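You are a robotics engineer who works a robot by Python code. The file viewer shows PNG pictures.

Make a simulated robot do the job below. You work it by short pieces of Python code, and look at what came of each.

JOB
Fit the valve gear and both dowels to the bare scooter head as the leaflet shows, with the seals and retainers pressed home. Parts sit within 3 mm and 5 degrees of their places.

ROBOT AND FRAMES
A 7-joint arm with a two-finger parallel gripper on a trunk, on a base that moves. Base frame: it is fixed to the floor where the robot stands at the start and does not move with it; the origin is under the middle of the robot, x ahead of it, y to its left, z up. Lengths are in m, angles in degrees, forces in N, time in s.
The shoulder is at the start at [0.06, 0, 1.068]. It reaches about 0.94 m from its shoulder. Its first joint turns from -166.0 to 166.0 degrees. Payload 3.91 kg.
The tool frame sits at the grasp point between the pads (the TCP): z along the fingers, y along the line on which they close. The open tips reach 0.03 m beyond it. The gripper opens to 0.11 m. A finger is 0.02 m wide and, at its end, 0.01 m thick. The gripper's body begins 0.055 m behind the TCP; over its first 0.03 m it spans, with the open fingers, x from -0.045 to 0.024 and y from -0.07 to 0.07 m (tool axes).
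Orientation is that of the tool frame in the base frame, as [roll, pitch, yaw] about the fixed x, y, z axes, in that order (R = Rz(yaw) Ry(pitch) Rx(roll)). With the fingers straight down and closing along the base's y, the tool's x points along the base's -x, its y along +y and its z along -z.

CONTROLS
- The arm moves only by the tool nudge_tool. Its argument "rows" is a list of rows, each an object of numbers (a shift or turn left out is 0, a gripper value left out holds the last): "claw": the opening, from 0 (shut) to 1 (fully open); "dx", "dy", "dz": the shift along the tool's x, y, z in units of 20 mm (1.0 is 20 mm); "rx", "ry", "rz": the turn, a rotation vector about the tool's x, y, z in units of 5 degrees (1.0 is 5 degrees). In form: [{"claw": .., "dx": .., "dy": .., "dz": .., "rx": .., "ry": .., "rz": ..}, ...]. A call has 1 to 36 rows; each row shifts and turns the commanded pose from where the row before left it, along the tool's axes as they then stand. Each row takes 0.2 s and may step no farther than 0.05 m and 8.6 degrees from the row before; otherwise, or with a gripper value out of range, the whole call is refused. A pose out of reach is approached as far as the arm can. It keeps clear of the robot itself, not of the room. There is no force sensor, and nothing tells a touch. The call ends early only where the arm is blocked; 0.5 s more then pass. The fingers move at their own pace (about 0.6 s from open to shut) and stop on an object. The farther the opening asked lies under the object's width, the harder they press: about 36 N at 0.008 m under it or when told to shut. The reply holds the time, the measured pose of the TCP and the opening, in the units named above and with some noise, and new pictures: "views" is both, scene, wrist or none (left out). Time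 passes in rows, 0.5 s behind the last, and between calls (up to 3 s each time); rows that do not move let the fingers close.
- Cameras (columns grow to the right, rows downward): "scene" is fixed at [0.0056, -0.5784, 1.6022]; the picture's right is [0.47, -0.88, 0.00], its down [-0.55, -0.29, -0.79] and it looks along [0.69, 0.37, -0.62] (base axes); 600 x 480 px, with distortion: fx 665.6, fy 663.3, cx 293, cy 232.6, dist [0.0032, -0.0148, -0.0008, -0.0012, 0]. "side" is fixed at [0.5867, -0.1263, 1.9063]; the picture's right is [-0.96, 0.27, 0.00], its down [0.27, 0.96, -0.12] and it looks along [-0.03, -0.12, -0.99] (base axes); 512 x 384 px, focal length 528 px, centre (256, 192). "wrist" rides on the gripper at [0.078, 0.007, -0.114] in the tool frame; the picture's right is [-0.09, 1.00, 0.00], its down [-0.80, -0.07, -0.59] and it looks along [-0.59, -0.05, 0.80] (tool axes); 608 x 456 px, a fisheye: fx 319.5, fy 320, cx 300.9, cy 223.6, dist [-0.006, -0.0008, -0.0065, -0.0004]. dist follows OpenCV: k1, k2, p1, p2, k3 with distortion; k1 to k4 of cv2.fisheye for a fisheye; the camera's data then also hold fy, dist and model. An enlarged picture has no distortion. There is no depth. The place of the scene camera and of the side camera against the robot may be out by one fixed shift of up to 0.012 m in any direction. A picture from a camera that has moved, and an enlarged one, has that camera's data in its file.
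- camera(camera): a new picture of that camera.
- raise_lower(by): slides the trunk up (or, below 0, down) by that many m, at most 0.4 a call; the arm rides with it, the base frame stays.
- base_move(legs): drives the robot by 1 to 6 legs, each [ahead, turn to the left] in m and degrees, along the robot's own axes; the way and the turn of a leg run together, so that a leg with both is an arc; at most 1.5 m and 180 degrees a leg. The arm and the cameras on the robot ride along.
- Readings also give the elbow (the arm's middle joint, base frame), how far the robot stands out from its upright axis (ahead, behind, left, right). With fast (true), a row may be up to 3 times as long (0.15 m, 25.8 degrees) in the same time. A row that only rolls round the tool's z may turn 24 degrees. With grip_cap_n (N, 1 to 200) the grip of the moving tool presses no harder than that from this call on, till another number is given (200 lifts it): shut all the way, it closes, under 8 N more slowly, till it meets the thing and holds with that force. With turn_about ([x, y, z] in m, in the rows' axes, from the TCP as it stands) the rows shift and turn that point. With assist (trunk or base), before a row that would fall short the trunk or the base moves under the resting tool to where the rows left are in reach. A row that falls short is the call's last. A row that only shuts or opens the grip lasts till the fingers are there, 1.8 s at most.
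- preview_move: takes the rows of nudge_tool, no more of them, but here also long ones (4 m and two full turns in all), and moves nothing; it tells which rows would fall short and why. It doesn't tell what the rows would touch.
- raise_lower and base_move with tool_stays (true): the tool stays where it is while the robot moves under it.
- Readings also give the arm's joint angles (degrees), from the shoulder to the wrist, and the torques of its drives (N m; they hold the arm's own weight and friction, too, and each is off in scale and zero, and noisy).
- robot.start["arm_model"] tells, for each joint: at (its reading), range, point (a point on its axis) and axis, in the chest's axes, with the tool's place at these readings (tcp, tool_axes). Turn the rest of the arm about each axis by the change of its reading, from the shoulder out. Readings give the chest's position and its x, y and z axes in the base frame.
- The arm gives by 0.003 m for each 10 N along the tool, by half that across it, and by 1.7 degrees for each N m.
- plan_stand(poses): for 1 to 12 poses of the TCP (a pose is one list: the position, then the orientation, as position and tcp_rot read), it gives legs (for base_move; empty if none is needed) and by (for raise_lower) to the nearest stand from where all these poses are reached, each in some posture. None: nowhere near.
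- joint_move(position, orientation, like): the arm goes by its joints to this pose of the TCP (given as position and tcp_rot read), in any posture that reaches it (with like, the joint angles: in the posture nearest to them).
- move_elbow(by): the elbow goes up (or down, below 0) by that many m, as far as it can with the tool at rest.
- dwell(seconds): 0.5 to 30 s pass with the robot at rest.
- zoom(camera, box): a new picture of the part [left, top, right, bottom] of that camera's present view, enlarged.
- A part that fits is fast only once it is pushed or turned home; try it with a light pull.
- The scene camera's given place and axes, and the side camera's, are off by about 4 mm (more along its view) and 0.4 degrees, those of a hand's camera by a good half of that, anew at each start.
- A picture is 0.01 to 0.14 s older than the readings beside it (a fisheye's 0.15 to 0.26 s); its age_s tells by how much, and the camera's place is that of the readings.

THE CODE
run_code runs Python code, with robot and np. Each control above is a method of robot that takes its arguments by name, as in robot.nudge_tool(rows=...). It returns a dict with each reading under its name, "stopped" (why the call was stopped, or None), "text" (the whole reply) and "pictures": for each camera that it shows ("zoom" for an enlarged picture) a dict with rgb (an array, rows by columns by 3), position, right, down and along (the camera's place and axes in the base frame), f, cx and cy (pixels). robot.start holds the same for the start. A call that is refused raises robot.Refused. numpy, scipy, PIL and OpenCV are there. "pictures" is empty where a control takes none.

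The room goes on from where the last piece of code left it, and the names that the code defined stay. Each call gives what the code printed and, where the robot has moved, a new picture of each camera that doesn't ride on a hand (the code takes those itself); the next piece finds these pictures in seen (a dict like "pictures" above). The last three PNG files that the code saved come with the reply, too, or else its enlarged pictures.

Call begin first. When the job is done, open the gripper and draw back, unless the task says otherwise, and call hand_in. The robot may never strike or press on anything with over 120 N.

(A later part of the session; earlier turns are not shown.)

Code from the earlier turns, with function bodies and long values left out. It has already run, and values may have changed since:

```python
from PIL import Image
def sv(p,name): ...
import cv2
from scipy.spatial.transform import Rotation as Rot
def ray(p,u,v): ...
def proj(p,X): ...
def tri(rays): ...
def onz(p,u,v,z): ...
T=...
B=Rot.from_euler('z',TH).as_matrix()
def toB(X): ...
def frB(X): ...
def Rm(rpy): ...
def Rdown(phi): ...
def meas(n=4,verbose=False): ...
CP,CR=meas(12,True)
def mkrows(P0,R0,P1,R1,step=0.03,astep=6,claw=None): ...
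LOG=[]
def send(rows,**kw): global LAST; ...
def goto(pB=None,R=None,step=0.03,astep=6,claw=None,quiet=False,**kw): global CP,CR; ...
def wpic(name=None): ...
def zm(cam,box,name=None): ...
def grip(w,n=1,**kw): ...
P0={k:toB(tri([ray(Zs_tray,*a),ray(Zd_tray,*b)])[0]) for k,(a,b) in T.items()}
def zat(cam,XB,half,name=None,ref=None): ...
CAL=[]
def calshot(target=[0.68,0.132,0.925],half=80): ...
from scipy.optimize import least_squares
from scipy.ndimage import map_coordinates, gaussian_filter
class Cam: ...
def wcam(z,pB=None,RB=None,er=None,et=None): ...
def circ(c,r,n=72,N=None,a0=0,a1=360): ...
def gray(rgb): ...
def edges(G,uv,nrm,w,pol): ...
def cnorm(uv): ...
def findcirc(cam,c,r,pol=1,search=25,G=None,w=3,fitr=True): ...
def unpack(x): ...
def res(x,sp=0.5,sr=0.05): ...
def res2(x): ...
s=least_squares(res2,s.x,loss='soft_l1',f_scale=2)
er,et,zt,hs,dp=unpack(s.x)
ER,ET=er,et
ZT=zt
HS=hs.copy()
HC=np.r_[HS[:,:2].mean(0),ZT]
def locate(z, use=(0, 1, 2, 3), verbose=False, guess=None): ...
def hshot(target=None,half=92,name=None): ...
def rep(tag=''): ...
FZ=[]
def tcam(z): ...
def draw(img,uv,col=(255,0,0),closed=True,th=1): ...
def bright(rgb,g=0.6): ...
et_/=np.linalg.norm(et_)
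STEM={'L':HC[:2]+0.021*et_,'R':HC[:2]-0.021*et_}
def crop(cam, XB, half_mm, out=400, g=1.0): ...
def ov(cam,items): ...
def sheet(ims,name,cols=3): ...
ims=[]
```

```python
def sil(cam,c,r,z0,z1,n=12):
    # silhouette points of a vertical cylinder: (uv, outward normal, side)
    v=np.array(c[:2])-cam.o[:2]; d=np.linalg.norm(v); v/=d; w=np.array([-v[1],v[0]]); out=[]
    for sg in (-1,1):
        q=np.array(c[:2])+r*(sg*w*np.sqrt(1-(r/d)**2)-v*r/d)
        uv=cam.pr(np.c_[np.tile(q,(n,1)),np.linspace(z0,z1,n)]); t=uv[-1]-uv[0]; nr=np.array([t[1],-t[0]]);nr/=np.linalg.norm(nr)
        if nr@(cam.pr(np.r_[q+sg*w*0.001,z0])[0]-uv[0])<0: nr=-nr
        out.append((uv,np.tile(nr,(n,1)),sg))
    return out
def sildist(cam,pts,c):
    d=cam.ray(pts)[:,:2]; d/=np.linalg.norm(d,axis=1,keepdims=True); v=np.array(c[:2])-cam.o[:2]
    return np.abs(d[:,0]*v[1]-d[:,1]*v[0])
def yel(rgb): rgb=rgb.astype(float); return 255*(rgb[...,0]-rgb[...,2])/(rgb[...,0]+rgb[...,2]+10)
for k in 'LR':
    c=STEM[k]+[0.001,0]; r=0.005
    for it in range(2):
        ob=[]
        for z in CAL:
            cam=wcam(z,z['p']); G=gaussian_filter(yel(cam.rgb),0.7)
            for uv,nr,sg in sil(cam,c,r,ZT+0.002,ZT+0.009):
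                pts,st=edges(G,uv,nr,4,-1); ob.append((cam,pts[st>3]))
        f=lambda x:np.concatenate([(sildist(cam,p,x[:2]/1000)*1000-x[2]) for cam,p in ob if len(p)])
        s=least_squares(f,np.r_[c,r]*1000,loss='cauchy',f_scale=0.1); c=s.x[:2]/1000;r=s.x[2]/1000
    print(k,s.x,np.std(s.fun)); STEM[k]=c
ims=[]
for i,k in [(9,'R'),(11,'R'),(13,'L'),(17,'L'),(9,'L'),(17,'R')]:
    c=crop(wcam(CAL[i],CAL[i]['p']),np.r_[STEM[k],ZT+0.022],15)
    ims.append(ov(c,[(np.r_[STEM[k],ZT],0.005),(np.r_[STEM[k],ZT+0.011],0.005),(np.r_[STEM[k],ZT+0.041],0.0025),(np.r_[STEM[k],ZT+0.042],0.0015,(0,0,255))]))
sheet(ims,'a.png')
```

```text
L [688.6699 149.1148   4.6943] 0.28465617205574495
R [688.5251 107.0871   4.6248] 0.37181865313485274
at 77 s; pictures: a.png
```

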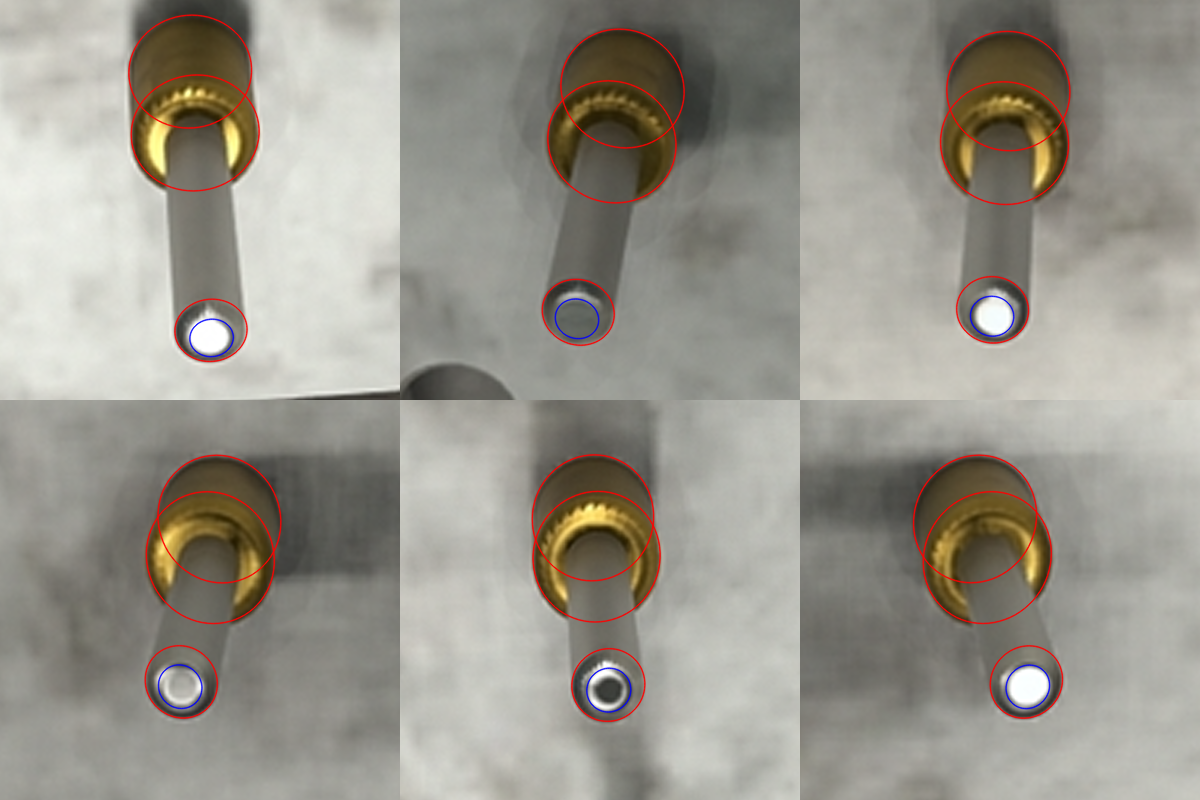

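```python
OFF=np.array([0.0075,-0.0032,0.0053])
PP={k:P0[k]+OFF for k in T}
def shot(XB,half,name=None,r=None,ref=None):
    if r is None: r=robot.dwell(seconds=0.5)
    z=zat('wrist',XB,half,name,ref=ref); z['pos']=np.array(r['position']); z['rot']=Rm(r['tcp_rot']); z['open']=r['opening']; z['T']=np.array(r['joint torques'])
    z['p']=toB(0.5*z['pos']+0.5*z['CP']); return z
grip(0.11)
goto([0.68,0.12,1.04],quiet=True)
SV=[]
for pB,ph in [([0.68,-0.07,1.03],90),([0.665,-0.105,1.03],180),([0.68,-0.14,1.03],270)]:
    goto(pB,Rdown(ph),astep=8); r=robot.dwell(seconds=0.5); ref=wpic()
    d={'all':shot([0.68,-0.105,0.865],130,r=r,ref=ref),'ref':ref}
    for k in T:
        if k!='corner': d[k]=shot(PP[k]-[0,0,0.003],34,r=r,ref=ref)
    SV.append(d)
for d,n in zip(SV,'abc'): sv(d['all'],n+'.png')
```

```text
cmd [ 0.68 -0.07  1.03] err mm [-0.3 -0.3  0. ] deg [ 0.   0.  -0.1] open 0.1099
cmd [ 0.665 -0.105  1.03 ] err mm [-1.1 -0.5 -0.7] deg [ 0.  -0.1  0. ] open 0.1099
cmd [ 0.68 -0.14  1.03] err mm [ 0.4  1.1 -0.6] deg [ 0.   0.2 -0.1] open 0.1099
at 88 s; pictures: scene, side, a.png, b.png, c.png
```

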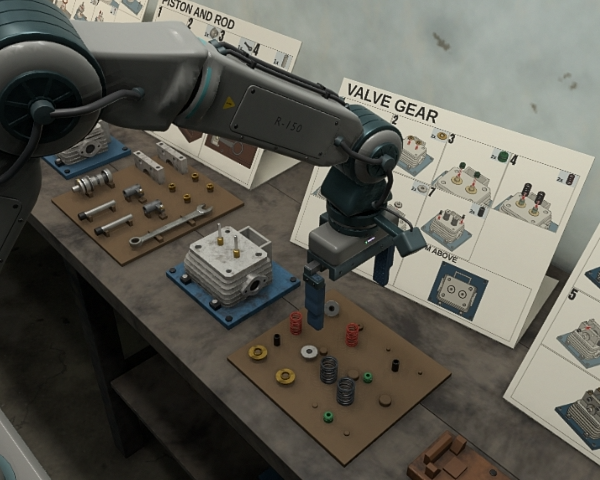

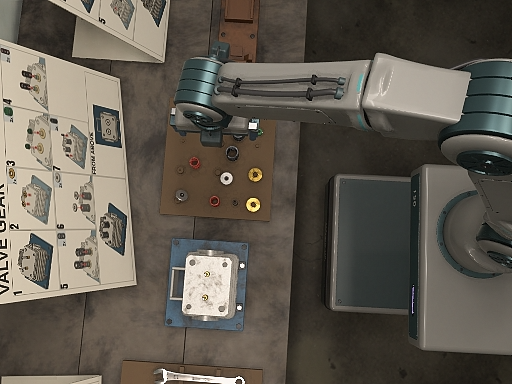

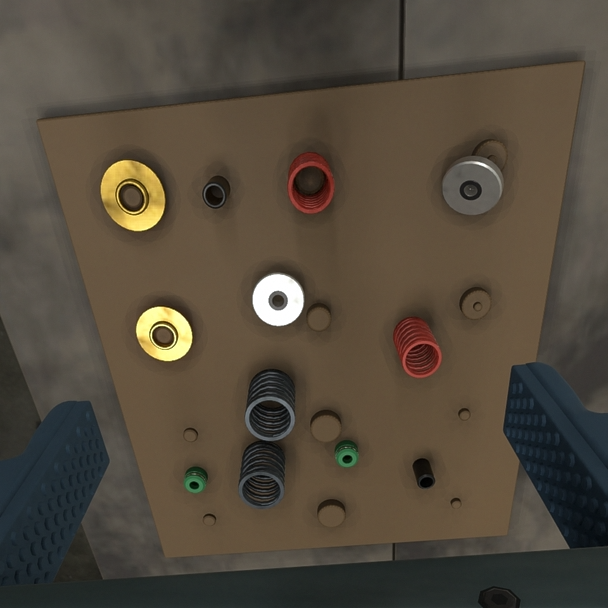

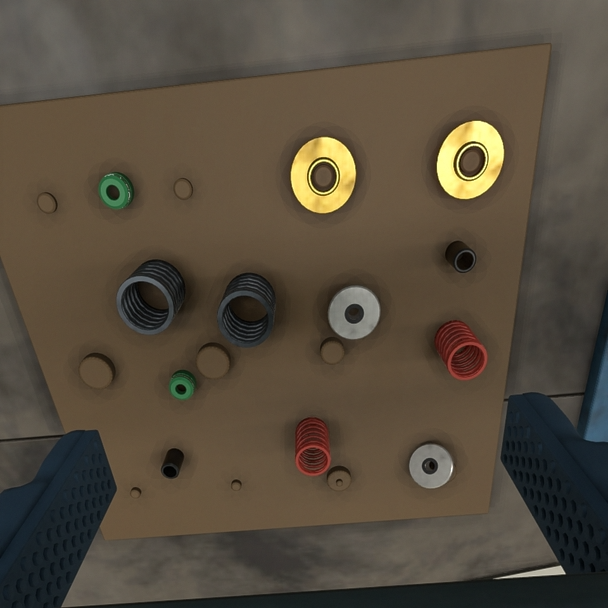

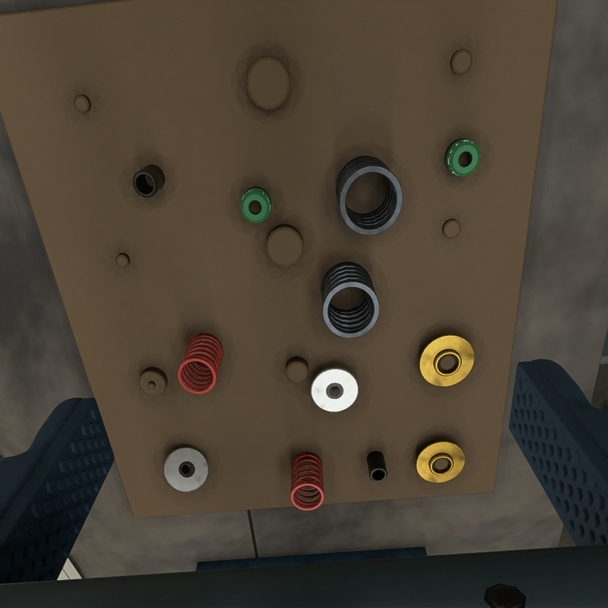

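```python
def rowims(k,half=20,g=0.7):
    return [crop(wcam(d[k],d[k]['p']),PP[k]-[0,0,0.003 if k[:3] not in('red','out') else 0.016],half,g=g).rgb for d in SV]
sheet(rowims('seatA')+rowims('retA')+rowims('retB'),'a.png')
sheet(rowims('sealA',12)+rowims('sealB',12)+rowims('dowB',14),'b.png')
sheet(rowims('redB',22)+rowims('outA',24)+rowims('dowA',14),'c.png')
```

```text
at 88 s; pictures: a.png, b.png, c.png
```

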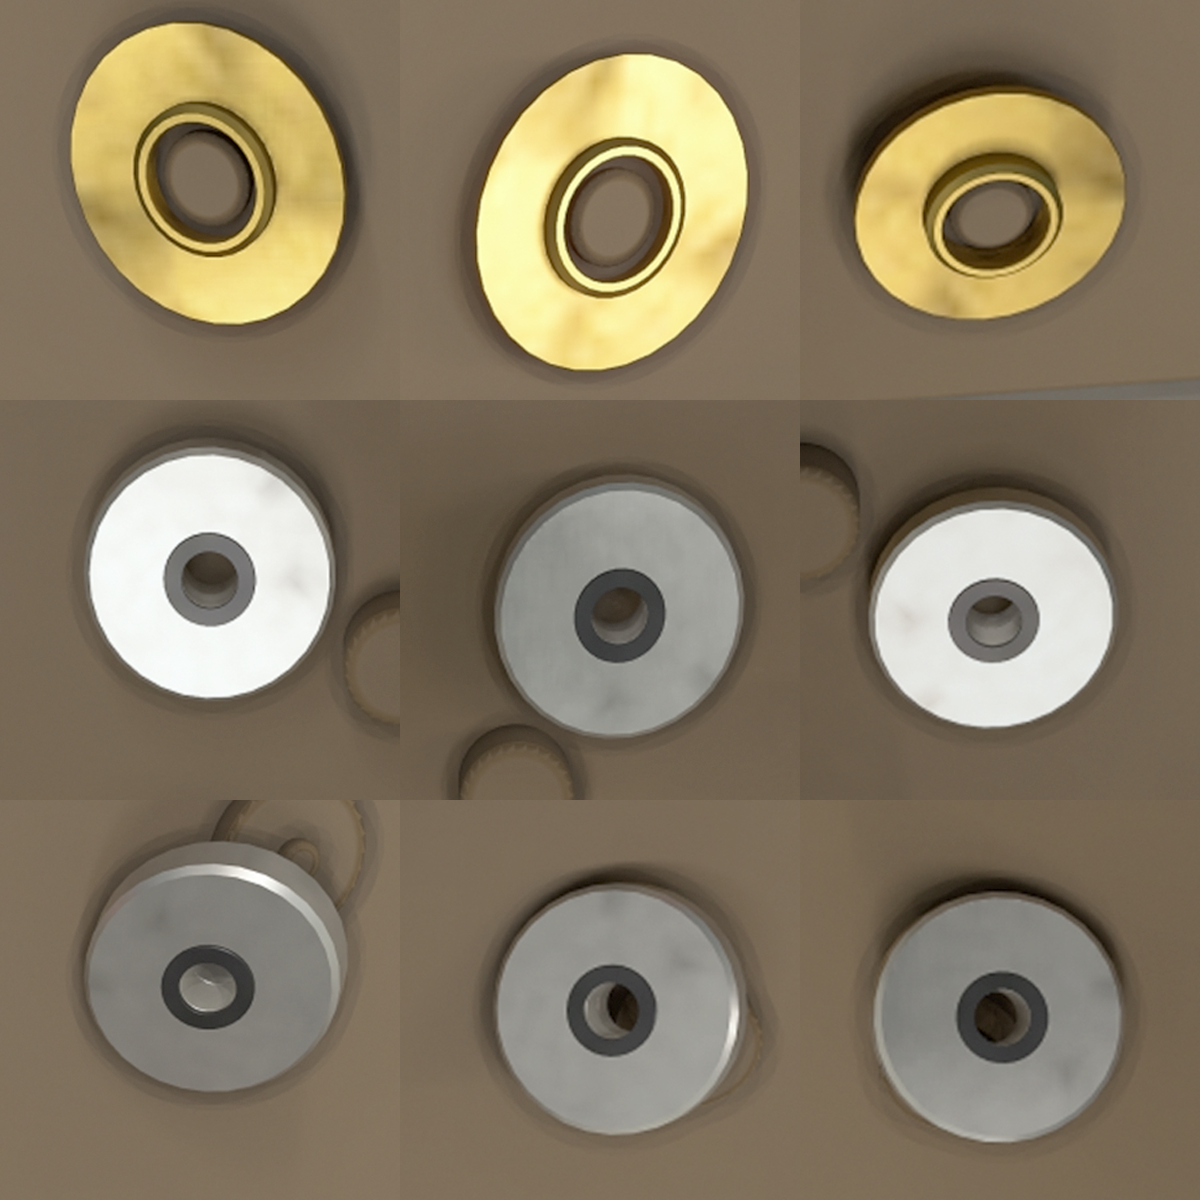

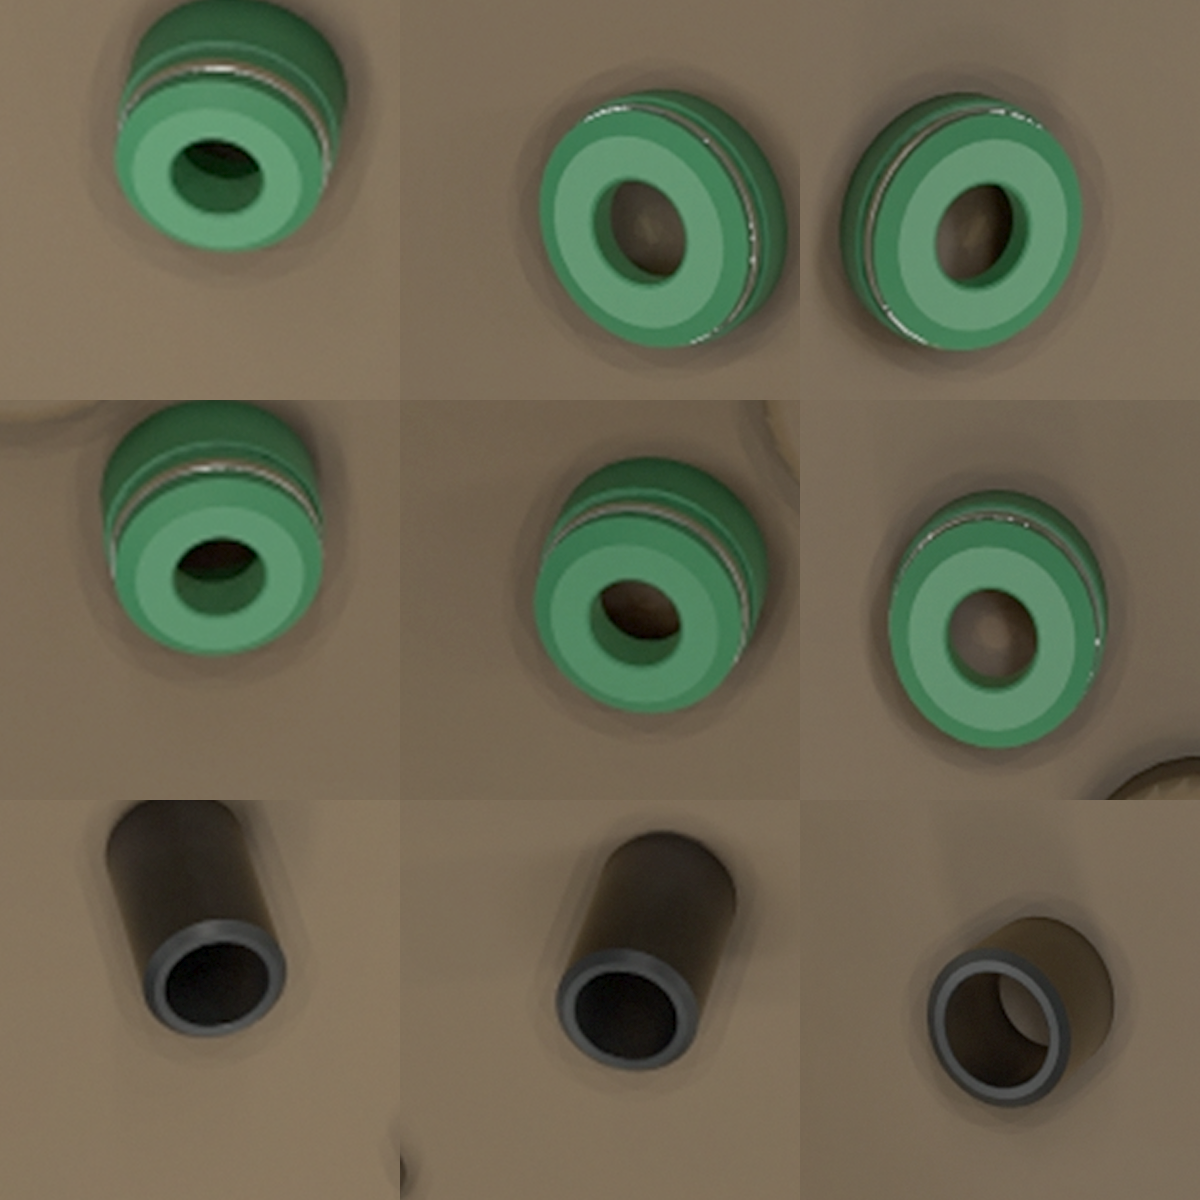

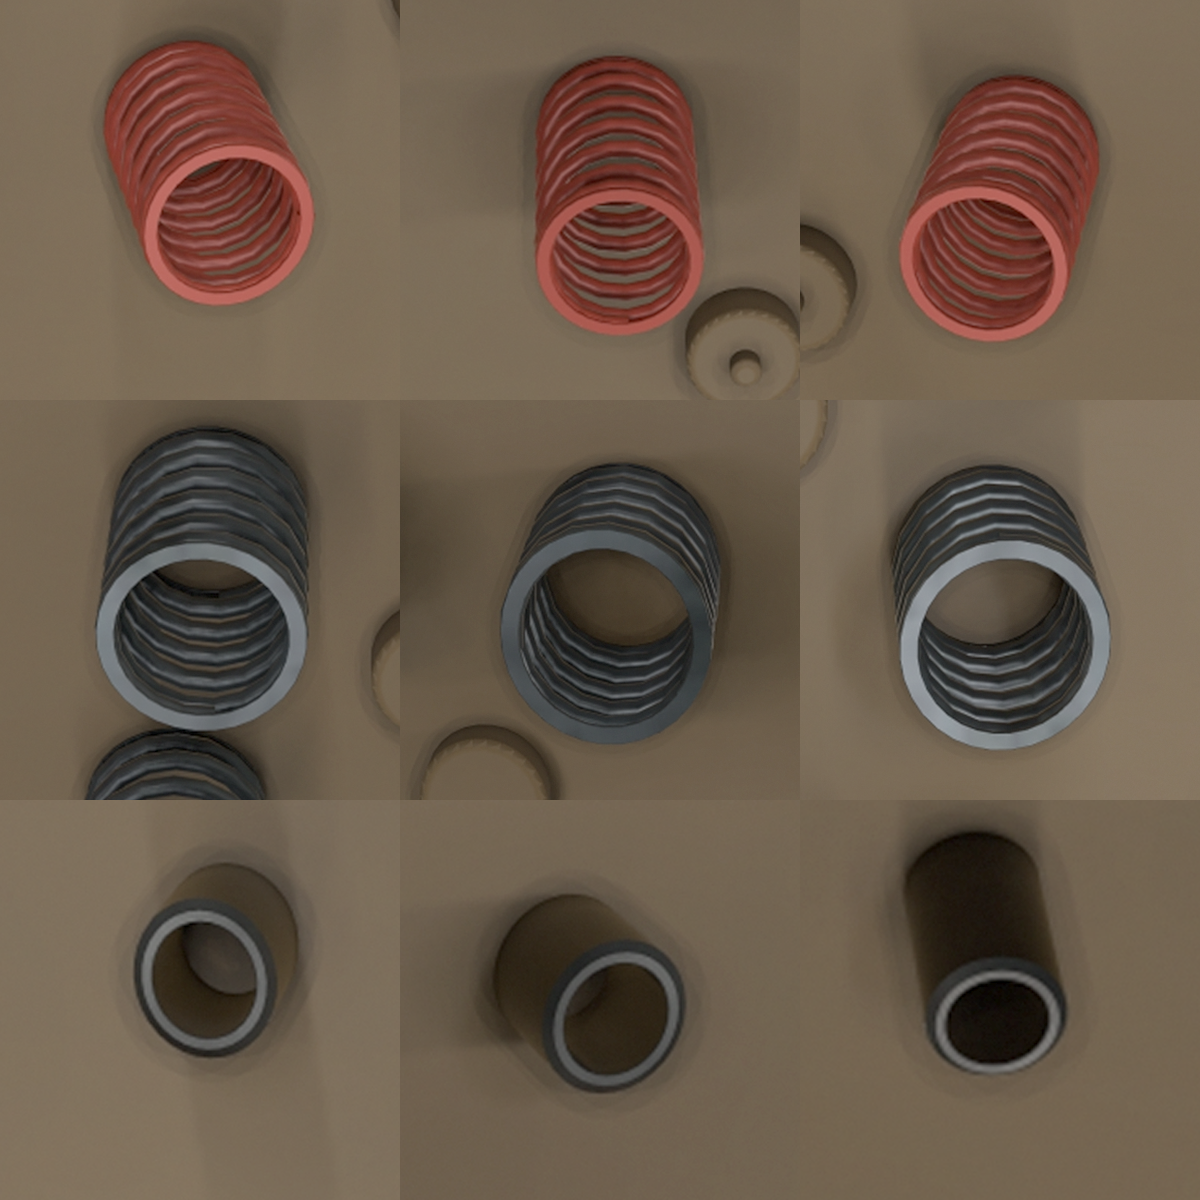

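```python
goto([0.64,-0.10,1.03],Rdown(180),astep=8)
Rt=Rdown(180)@Rot.from_euler('y',-42,degrees=True).as_matrix(); print(B.T@Rt)
print(robot.preview_move(rows=mkrows(CP,CR,frB([0.60,-0.06,0.94]),Rt))['text'])
```

```text
cmd [ 0.64 -0.1   1.03] err mm [ 0.  -0.1 -1.4] deg [ 0.1  0.2 -0.1] open 0.1099
[[-0.7431  0.      0.6691]
 [ 0.      1.     -0.    ]
 [-0.6691  0.     -0.7431]]
every row is in reach
at 91 s; pictures: scene, side
```

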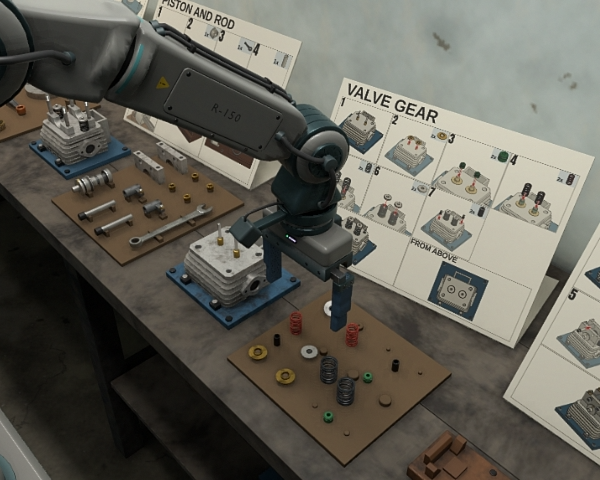

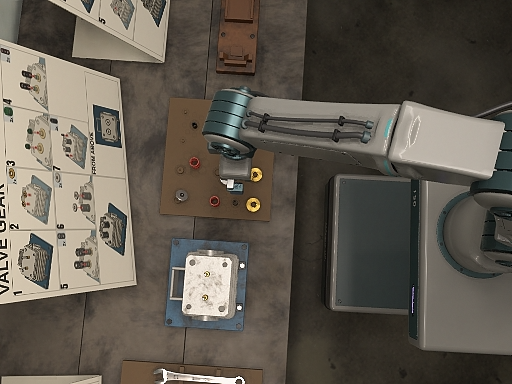

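```python
goto([0.60,-0.065,0.99],Rt); goto([0.585,-0.065,0.925],Rt)
r=robot.dwell(seconds=0.5); ref=wpic('a.png')
d={'ref':ref}
for k in T:
    if k!='corner': d[k]=shot(PP[k]-[0,0,0.003],34,r=r,ref=ref)
LV=[d]
def lowims(d,ks,g=0.7):
    return [crop(wcam(d[k],d[k]['p']),PP[k]-[0,0,0.005 if k[:3] not in('red','out') else 0.016],{'sea':18,'ret':18,'dow':16,'red':26,'out':26}[k[:3]],g=g).rgb for k in ks]
sheet(lowims(d,['seatA','seatB','retA','retB','dowA','redA']),'b.png')
goto([0.57,-0.165,0.925],Rt)
r=robot.dwell(seconds=0.5); ref=wpic()
d={'ref':ref}
for k in T:
    if k!='corner': d[k]=shot(PP[k]-[0,0,0.003],34,r=r,ref=ref)
LV.append(d)
sheet(lowims(d,['sealA','sealB','outB','dowB','seatB','retB']),'c.png')
```

```text
cmd [ 0.6   -0.065  0.99 ] err mm [-2.3  0.4  1.3] deg [-0.37 -0.1  -0.13] open 0.1099
cmd [ 0.585 -0.065  0.925] err mm [ 6.6 -0.4 21.5] deg [-0.15 -0.   -0.03] open 0.1099
cmd [ 0.57  -0.165  0.925] err mm [ 5.6 -2.1 23.2] deg [ 0.15  0.2  -0.17] open 0.1099
at 96 s; pictures: scene, side, a.png, b.png, c.png
```

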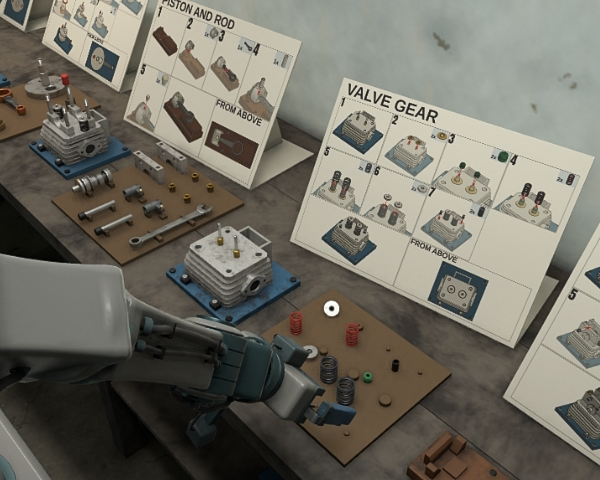

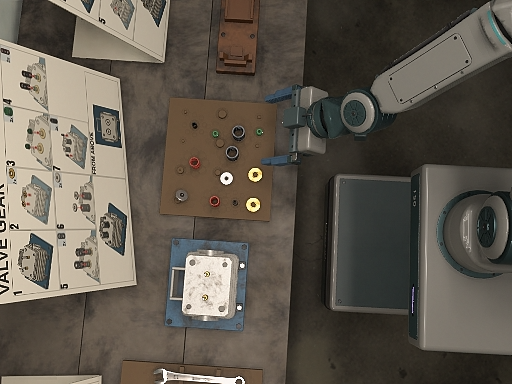

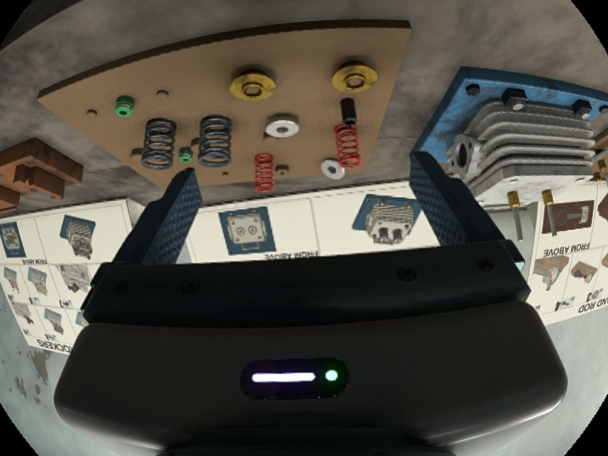

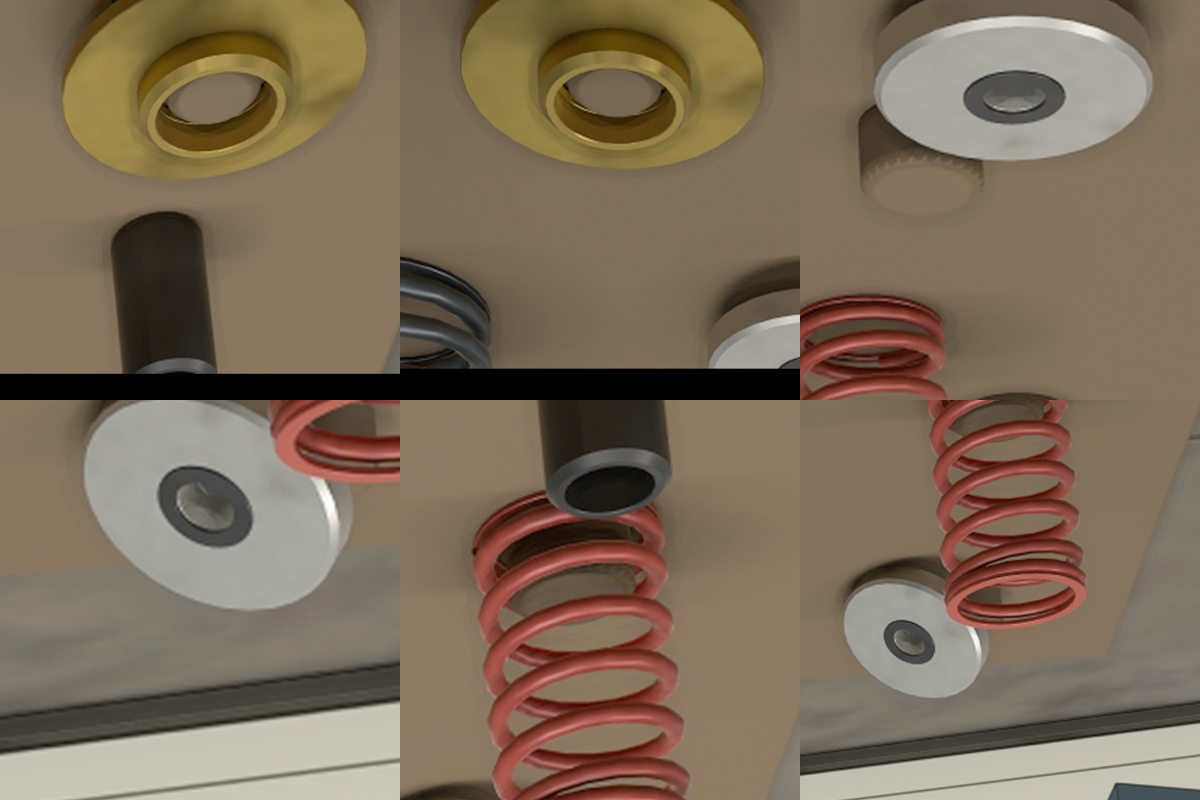

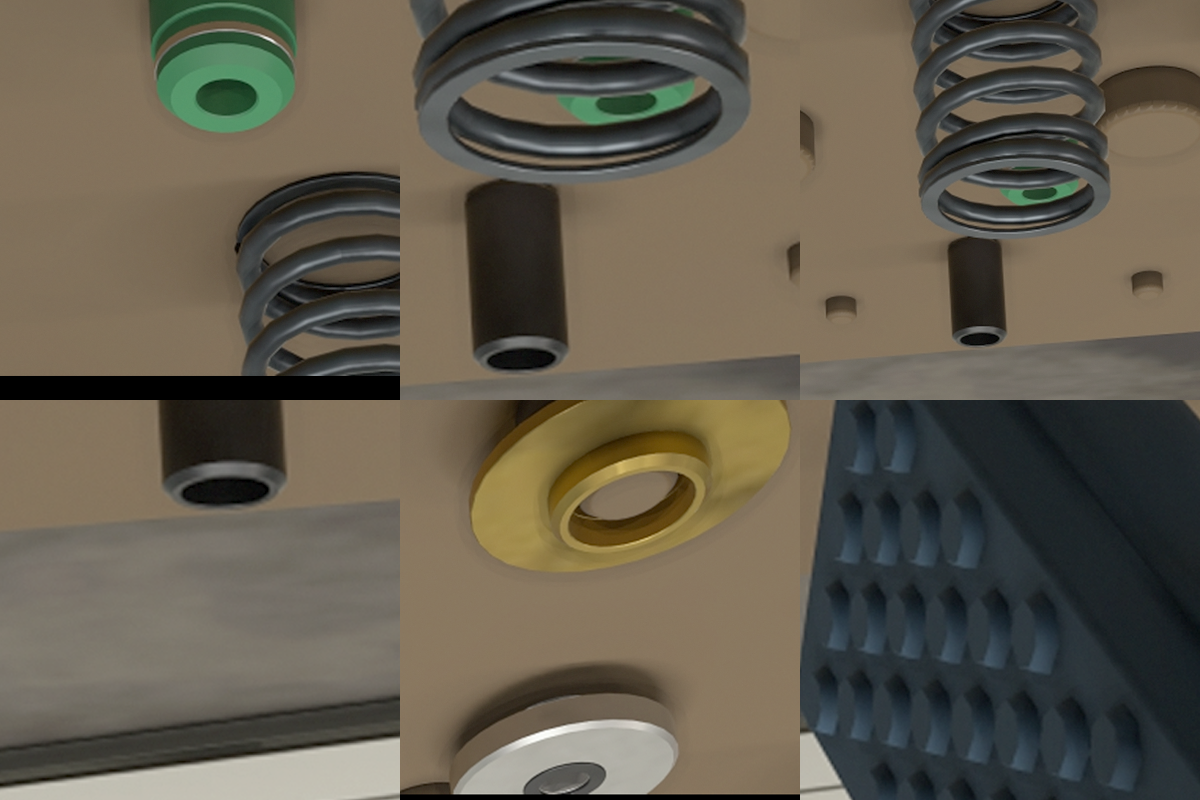

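```python
print(LAST['text']); print(LOG[-2][4],LOG[-3][4], LOG[-2][5],LOG[-3][5])
for d in LV:
    for k in T:
        if k!='corner': d[k]['p']=toB(d[k]['pos'])
sheet(lowims(LV[0],['seatA','seatB','retA','retB','dowA','redA']),'b.png')
sheet(lowims(LV[1],['sealA','outB','dowB','seatB','retA','outA']),'c.png')
```

```text
t: 95.7
position: [0.4886, -0.3471, 0.9482]
tcp_rot: [179.8, 41.8, 160.5]
opening: 0.1099
joint angles: [90.4, 36.3, 65.6, 142.1, 26.8, -16.4, -68.0]
joint torques: [0.7, -11.96, 4.56, -4.13, -0.14, -0.4, 0.04]
elbow: [0.1226, -0.2957, 1.3631]
joints allow a turn about the tool's z of: [310.0, -190.0]
trunk travel left (down, up): [-0.513, 0.097]
robot x, y, heading: [0.1152, -0.0405, -18.6]
stands out: [0.481, 0.258, 0.258, 0.317]
chest position: [0.1151, -0.0395, 1.0686]
chest axes: [[0.947, -0.3212, -0.0001], [0.3212, 0.947, -0.0001], [0.0001, 0.0001, 1.0]]
[73.7, 35.0, 68.0, 146.9, 36.5, -30.8, -61.4] [79.5, 24.7, 74.1, 144.4, 43.1, -20.0, -62.3] [0.1151, -0.04, 1.0683] [0.1159, -0.0392, 1.0667]
at 96 s; pictures: b.png, c.png
```

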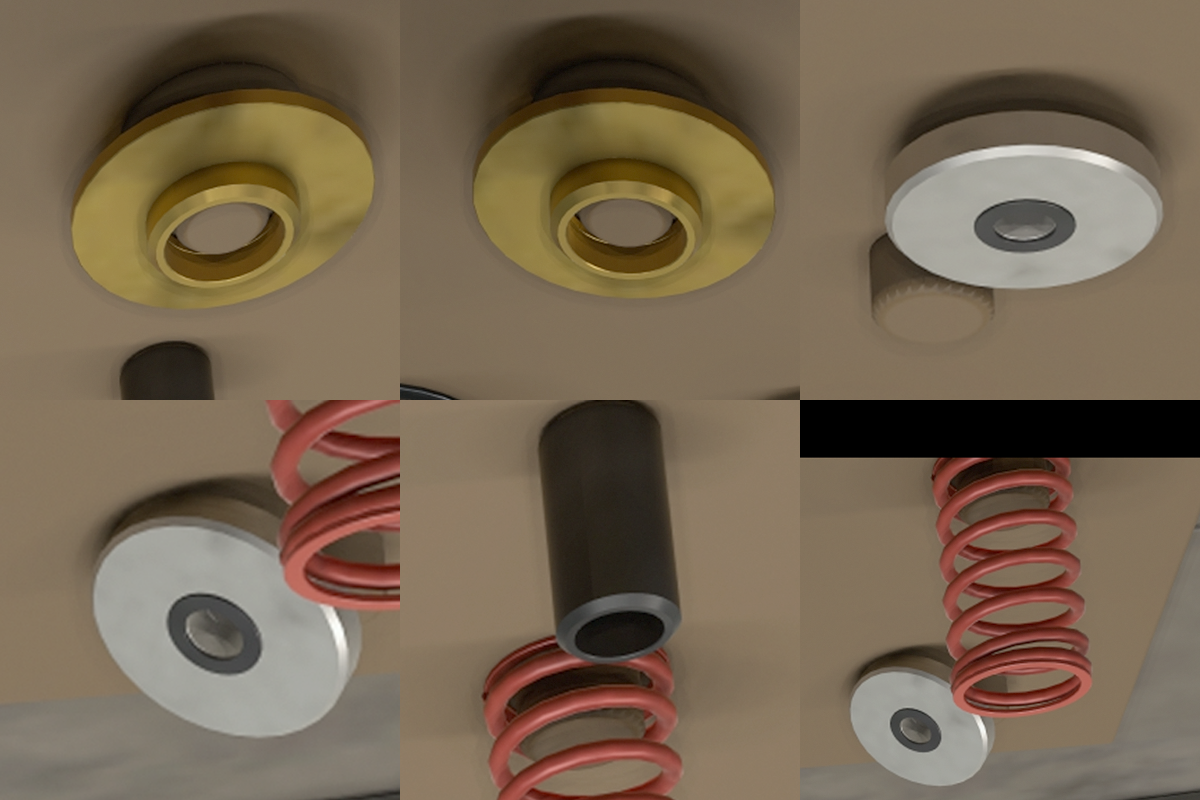

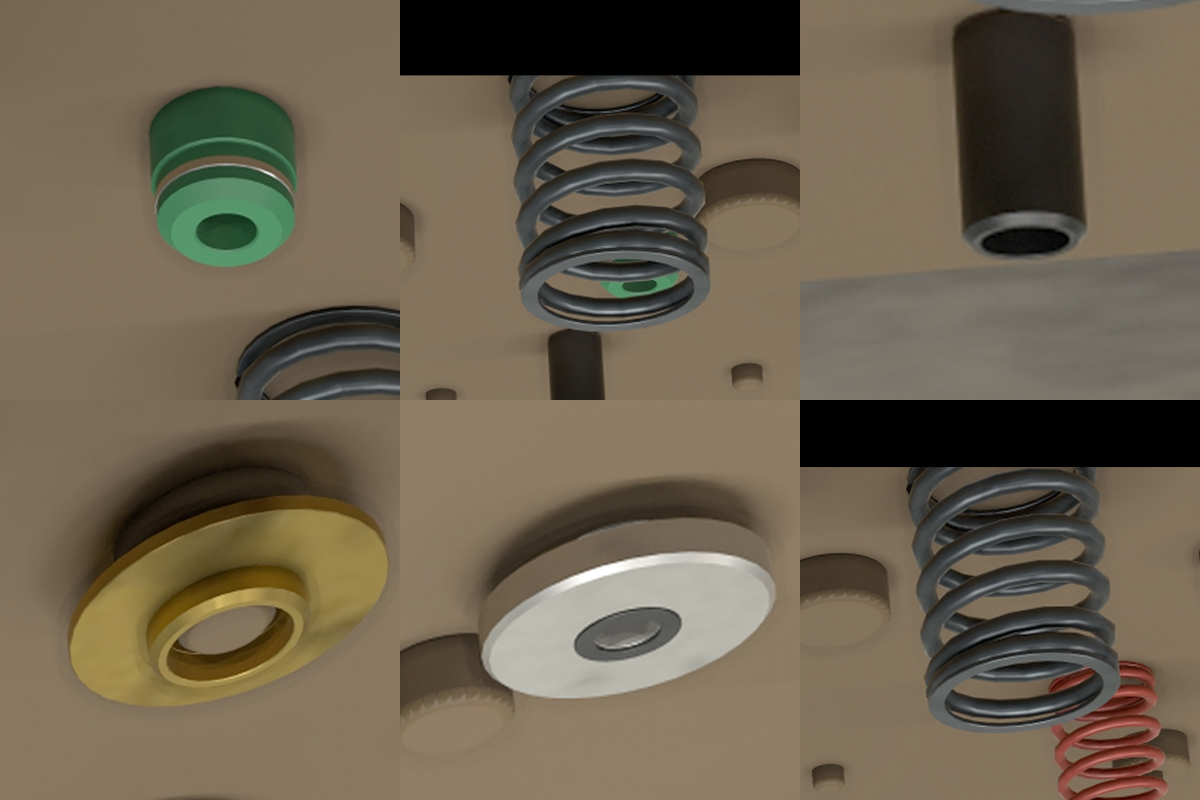

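```python
def resync():
    global CP,CR
    r=robot.dwell(seconds=0.5); CP=np.array(r['position']); CR=Rm(r['tcp_rot']); return r
def jmove(pB,R,like):
    global CP,CR
    r=robot.joint_move(position=[float(v) for v in frB(np.array(pB,float))],orientation=[float(v) for v in Rot.from_matrix(R).as_euler('xyz',degrees=True)],like=like)
    CP=frB(np.array(pB,float)); CR=R.copy(); print('jmove',r['stopped'],np.round(toB(np.array(r['position'])-CP)*1000,1),r['tcp_rot'],r['joint angles']); return r
resync()
goto(toB(CP)+[0.04,0,0.09])
jmove([0.66,-0.10,1.06],Rdown(90),[10.4,10,-4.1,100,0.7,62.4,75.7])
# rims: (channel, polarity, radius, height offset)
def chan(rgb,kind):
    a=rgb.astype(float)
    if kind=='g': return a.mean(2)
    if kind=='lg': return 60*np.log(a.mean(2)+5)
    if kind=='yel': return 255*(a[...,0]+a[...,1]-2*a[...,2])/(a.sum(2)+20)
    if kind=='R': return a[...,0]
    if kind=='B': return a[...,2]
    if kind=='G': return a[...,1]
RIM={'seat':('R',-1,0.0135,-0.003),'ret':('g',1,0.0045,0.0),'seal':('G',1,0.0027,0.0),'dow':('lg',1,0.0035,0.0),'red':('R',-1,0.0091,0),'out':('B',-1,0.012,0)}
def kind(k): return k[:-1]
TO=[]
keys=[k for k in T if k not in('corner','retB')]
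for i,d in enumerate(SV):
    for k in keys:
        ch,pol,r0,dz=RIM[kind(k)]; cam=wcam(d[k],d[k]['p'])
        c,r,pts,q=findcirc(cam,PP[k]+[0,0,dz],r0,pol,search=25,G=chan(cam.rgb,ch),w=3)
        print(i,k,np.round(c*1000,1),round(r*1000,2),round(q,2))
        if q>0.6: TO.append((i,k,pts,r))
```

```text
cmd [ 0.6155 -0.1667  1.0383] err mm [ 0.7  1.2 -0.6] deg [0.  0.2 0.2] open 0.1099
jmove None [-0.6 -0.1 -0.5] [-179.8, 0.1, 70.9] [12.5, 20.5, 0.1, 100.0, -0.2, 59.6, 78.0]
0 seatA [613.1 -30.9 867.1] 13.38 1.0
0 seatB [613.  -90.7 867.6] 13.35 1.0
0 dowA [648.9 -32.1 877.7] 3.63 1.0
0 dowB [ 740.4 -182.   877.8] 3.51 1.0
0 redA [688.1 -30.8 893.1] 8.74 0.94
0 redB [ 732.5 -103.6  893.2] 8.71 1.0
0 retA [669.5 -79.4 868.3] 4.58 1.0
0 outA [ 660.9 -127.4  893.1] 11.95 1.0
0 outB [ 651.5 -168.7  893.3] 11.92 1.0
0 sealA [ 611.  -177.5  870.3] 2.74 1.0
0 sealB [ 698.1 -168.1  869.9] 2.75 1.0
1 seatA [613.4 -31.6 867.1] 13.31 1.0
1 seatB [613.  -91.4 867.6] 13.29 1.0
1 dowA [648.6 -33.3 877.7] 3.6 1.0
1 dowB [ 739.6 -182.9  877.8] 3.51 1.0
1 redA [687.1 -32.7 893.1] 8.69 1.0
1 redB [ 730.8 -105.3  893.2] 9.03 0.54
1 retA [669.  -80.6 868.3] 4.55 1.0
1 outA [ 659.9 -128.8  893.1] 11.86 0.82
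1 outB [ 650.4 -170.   893.3] 11.9 0.99
1 sealA [ 610.4 -178.3  870.3] 2.75 1.0
1 sealB [ 697.5 -169.   869.9] 2.75 1.0
2 seatA [612.8 -31.9 867.1] 13.34 1.0
2 seatB [612.6 -91.9 867.6] 13.32 1.0
2 dowA [648.5 -34.  877.7] 3.53 1.0
2 dowB [ 739.9 -183.9  877.8] 3.61 1.0
2 redA [687.5 -34.  893.1] 8.69 1.0
2 redB [ 731.7 -107.1  893.2] 8.99 0.72
2 retA [669.  -81.6 868.3] 4.58 1.0
2 outA [ 660.4 -130.3  893.1] 11.93 1.0
2 outB [ 650.9 -171.8  893.3] 11.92 1.0
2 sealA [ 610.5 -179.7  870.3] 2.77 1.0
2 sealB [ 697.6 -170.   869.9] 2.78 1.0
at 101 s; pictures: scene, side
```

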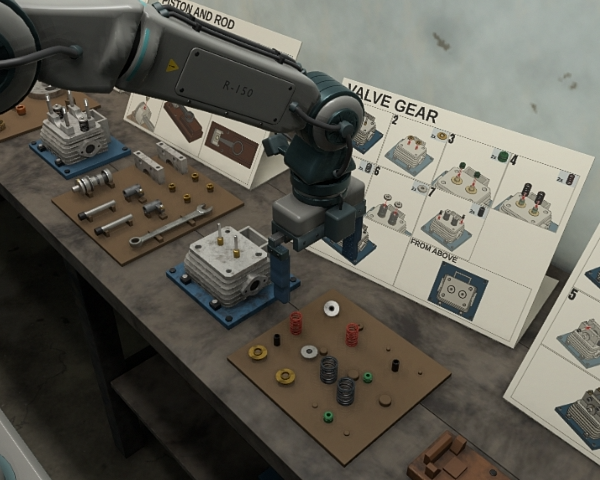

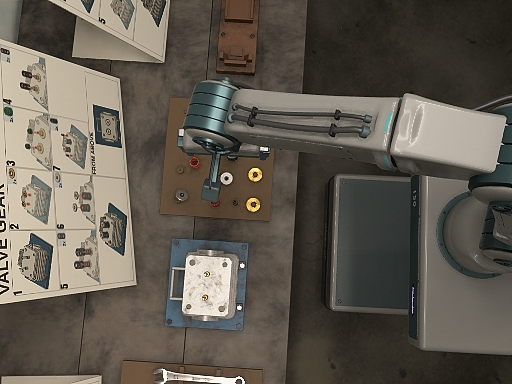

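```python
VIEWS=SV+LV
def ba_tray(TO,nv):
    def un(x): return x[:4*len(keys)].reshape(-1,4)/1000, x[4*len(keys):].reshape(nv,6)
    def f(x):
        P,dp=un(x); out=[]
        for i,k,pts,r in TO:
            z=VIEWS[i][k]; cam=wcam(z,z['p']+dp[i,:3]/1000,Rot.from_rotvec(np.radians(dp[i,3:])).as_matrix()@B.T@z['rot']); p=P[keys.index(k)]
            out.append((np.linalg.norm(cam.onz(pts[::3],p[2])[:,:2]-p[:2],axis=1)/p[3]-1)*r*1000/0.1)
        return np.concatenate(out+[dp[:,:3].ravel()/0.5,dp[:,3:].ravel()/0.05])
    x0=np.r_[np.concatenate([np.r_[PP[k]+[0,0,RIM[kind(k)][3]],RIM[kind(k)][2]]*1000 for k in keys]),np.zeros(nv*6)]
    s=least_squares(f,x0,loss='soft_l1'); P,dp=un(s.x); return P,dp,s
TO=[t for t in TO if not(t[1]=='redB' and t[3]>0.0089)]
P,dp,s=ba_tray(TO,3); print(P*1000,dp)
for i in (3,4):
    for k in keys:
        if kind(k) in('out','red') or (i==3 and k in('sealB','dowB')) or (i==4 and k in ('sealB','dowA')): continue
        z=VIEWS[i][k]; ch,pol,r0,dz=RIM[kind(k)]; cam=wcam(z,z['p']); p=P[keys.index(k)]
        try: c,r,pts,q=findcirc(cam,p[:3],p[3],pol,search=25,G=chan(cam.rgb,ch),w=3)
        except Exception as e: print(i,k,'fail'); continue
        print(i,k,np.round((c-p[:3])*1000,1),round(r*1000,2),round(q,2))
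        if q>0.6 and abs(r/p[3]-1)<0.04: TO.append((i,k,pts,r))
P,dp,s=ba_tray(TO,5); print(dp)
for k,p in zip(keys,P): print(k,np.round(p*1000,2))
PT={k:p.copy() for k,p in zip(keys,P)}
for i,d in enumerate(VIEWS):
    for k in T:
        if k!='corner': d[k]['p2']=d[k]['p']+dp[i,:3]/1000; d[k]['R2']=Rot.from_rotvec(np.radians(dp[i,3:])).as_matrix()@B.T@d[k]['rot']
def vcam(i,k): z=VIEWS[i][k]; return wcam(z,z['p2'],z['R2'])
```

```text
[[ 613.1091  -31.1769  866.2839   13.3857]
 [ 612.8358  -91.2177  866.3161   13.3844]
 [ 648.7618  -32.5778  875.7885    3.6187]
 [ 740.8194 -183.5318  875.7849    3.5721]
 [ 688.1988  -31.4658  889.7746    8.8283]
 [ 742.8624 -128.0177  837.706    10.6375]
 [ 669.4756  -80.2931  865.9576    4.6105]
 [ 660.67   -129.1535  889.8484   12.075 ]
 [ 651.0937 -171.0438  889.8321   12.0758]
 [ 610.3864 -179.1929  867.6805    2.7801]
 [ 698.2158 -169.5138  867.7721    2.7783]] [[-0.0681 -0.1952 -0.3471 -0.0177 -0.0557 -0.0314]
 [-0.3241  0.1541  0.5784 -0.0062  0.0145  0.0434]
 [ 0.4623  0.0347 -0.0947  0.0394  0.002  -0.0083]]
3 seatA [-0.7  0.2  0. ] 13.43 0.94
3 seatB [-1.   0.3  0. ] 13.38 1.0
3 dowA [-0.8  0.   0. ] 3.49 1.0
3 retA [-1.   0.1  0. ] 4.7 1.0
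3 sealA [-1.2  0.4  0. ] 2.7 1.0
4 seatA [0.2 0.9 0. ] 13.55 0.9
4 seatB [0.  0.5 0. ] 13.51 0.94
4 dowB [ 1.2 -0.2  0. ] 3.44 0.83
4 retA [0.6 0.6 0. ] 4.77 0.97
4 sealA [-0.1  0.2  0. ] 2.74 1.0
[[-0.2327  0.0363 -0.2011 -0.0129 -0.0165 -0.0791]
 [-0.7123  0.1873  0.7195  0.0134  0.0384 -0.0014]
 [ 0.2096 -0.0976  0.0183  0.0502  0.0378 -0.0592]
 [ 0.1352  0.021   0.0939 -0.0425  0.0506  0.1067]
 [ 0.3681 -0.1422 -0.4494 -0.0314  0.1845  0.0378]]
seatA [612.75 -30.94 866.05  13.43]
seatB [612.42 -91.07 866.05  13.41]
dowA [648.47 -32.37 875.51   3.6 ]
dowB [ 740.54 -183.65  875.43    3.56]
redA [687.98 -31.29 889.51   8.84]
redB [ 745.66 -135.22  820.88   11.23]
retA [669.16 -80.18 865.65   4.65]
outA [ 660.32 -129.11  889.59   12.09]
outB [ 650.69 -171.06  889.58   12.09]
sealA [ 609.91 -179.16  867.47    2.76]
sealB [ 697.87 -169.56  867.46    2.78]
at 101 s; pictures: none, as the robot has not moved
```

```python
cs=[]
for i in range(3):
    cam=vcam(i,'redB'); c,r,pts,q=findcirc(cam,np.r_[PP['redB'][:2],0.8895],0.00884,-1,search=25,G=chan(cam.rgb,'R'),w=2,fitr=False); cs.append(c); print(c,q)
PT['redB']=np.r_[np.mean(cs,0),0.00884]
def ovp(i,k,prof,half,zc,out=600):
    p=PT[k]; c=crop(vcam(i,k),p[:3]+[0,0,zc/1000],half,out=out,g=0.7)
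    cols=[(255,0,0),(0,0,255),(0,255,255),(255,0,255),(255,255,255),(0,255,0)]
    return ov(c,[(p[:3]+[0,0,dz/1000],r/1000,cols[j%6]) for j,(r,dz) in enumerate(prof)])
sheet([ovp(3,'seatB',[(13.5,0),(13.5,-1.5),(6.7,0),(5.4,4),(9,-10.5)],16,-2),ovp(3,'retA',[(12,-0.7),(12,-4),(4.6,0),(2.75,0),(6.5,-10)],16,-3),
 ovp(4,'sealA',[(2.75,0),(6.5,-12),(6.5,-6),(6.2,-1.5)],12,-6),ovp(3,'dowA',[(3.5,0),(5,-1),(5,-20)],16,-10)],'a.png',2)
sheet([ovp(0,'redB',[(8.85,0),(7.25,0),(8.85,-34)],20,-17),ovp(0,'outA',[(12.1,0),(10,0),(12.1,-34)],22,-17),
 ovp(0,'dowB',[(3.5,0),(5,-1),(5,-20)],14,-10),ovp(1,'seatB',[(13.5,0),(6.7,0),(5.4,4)],17,-2)],'b.png',2)
```

```text
[ 0.7329 -0.1052  0.8895] 1.0
[ 0.733  -0.1052  0.8895] 0.9861111111111112
[ 0.7329 -0.1052  0.8895] 1.0
at 101 s; pictures: a.png, b.png
```

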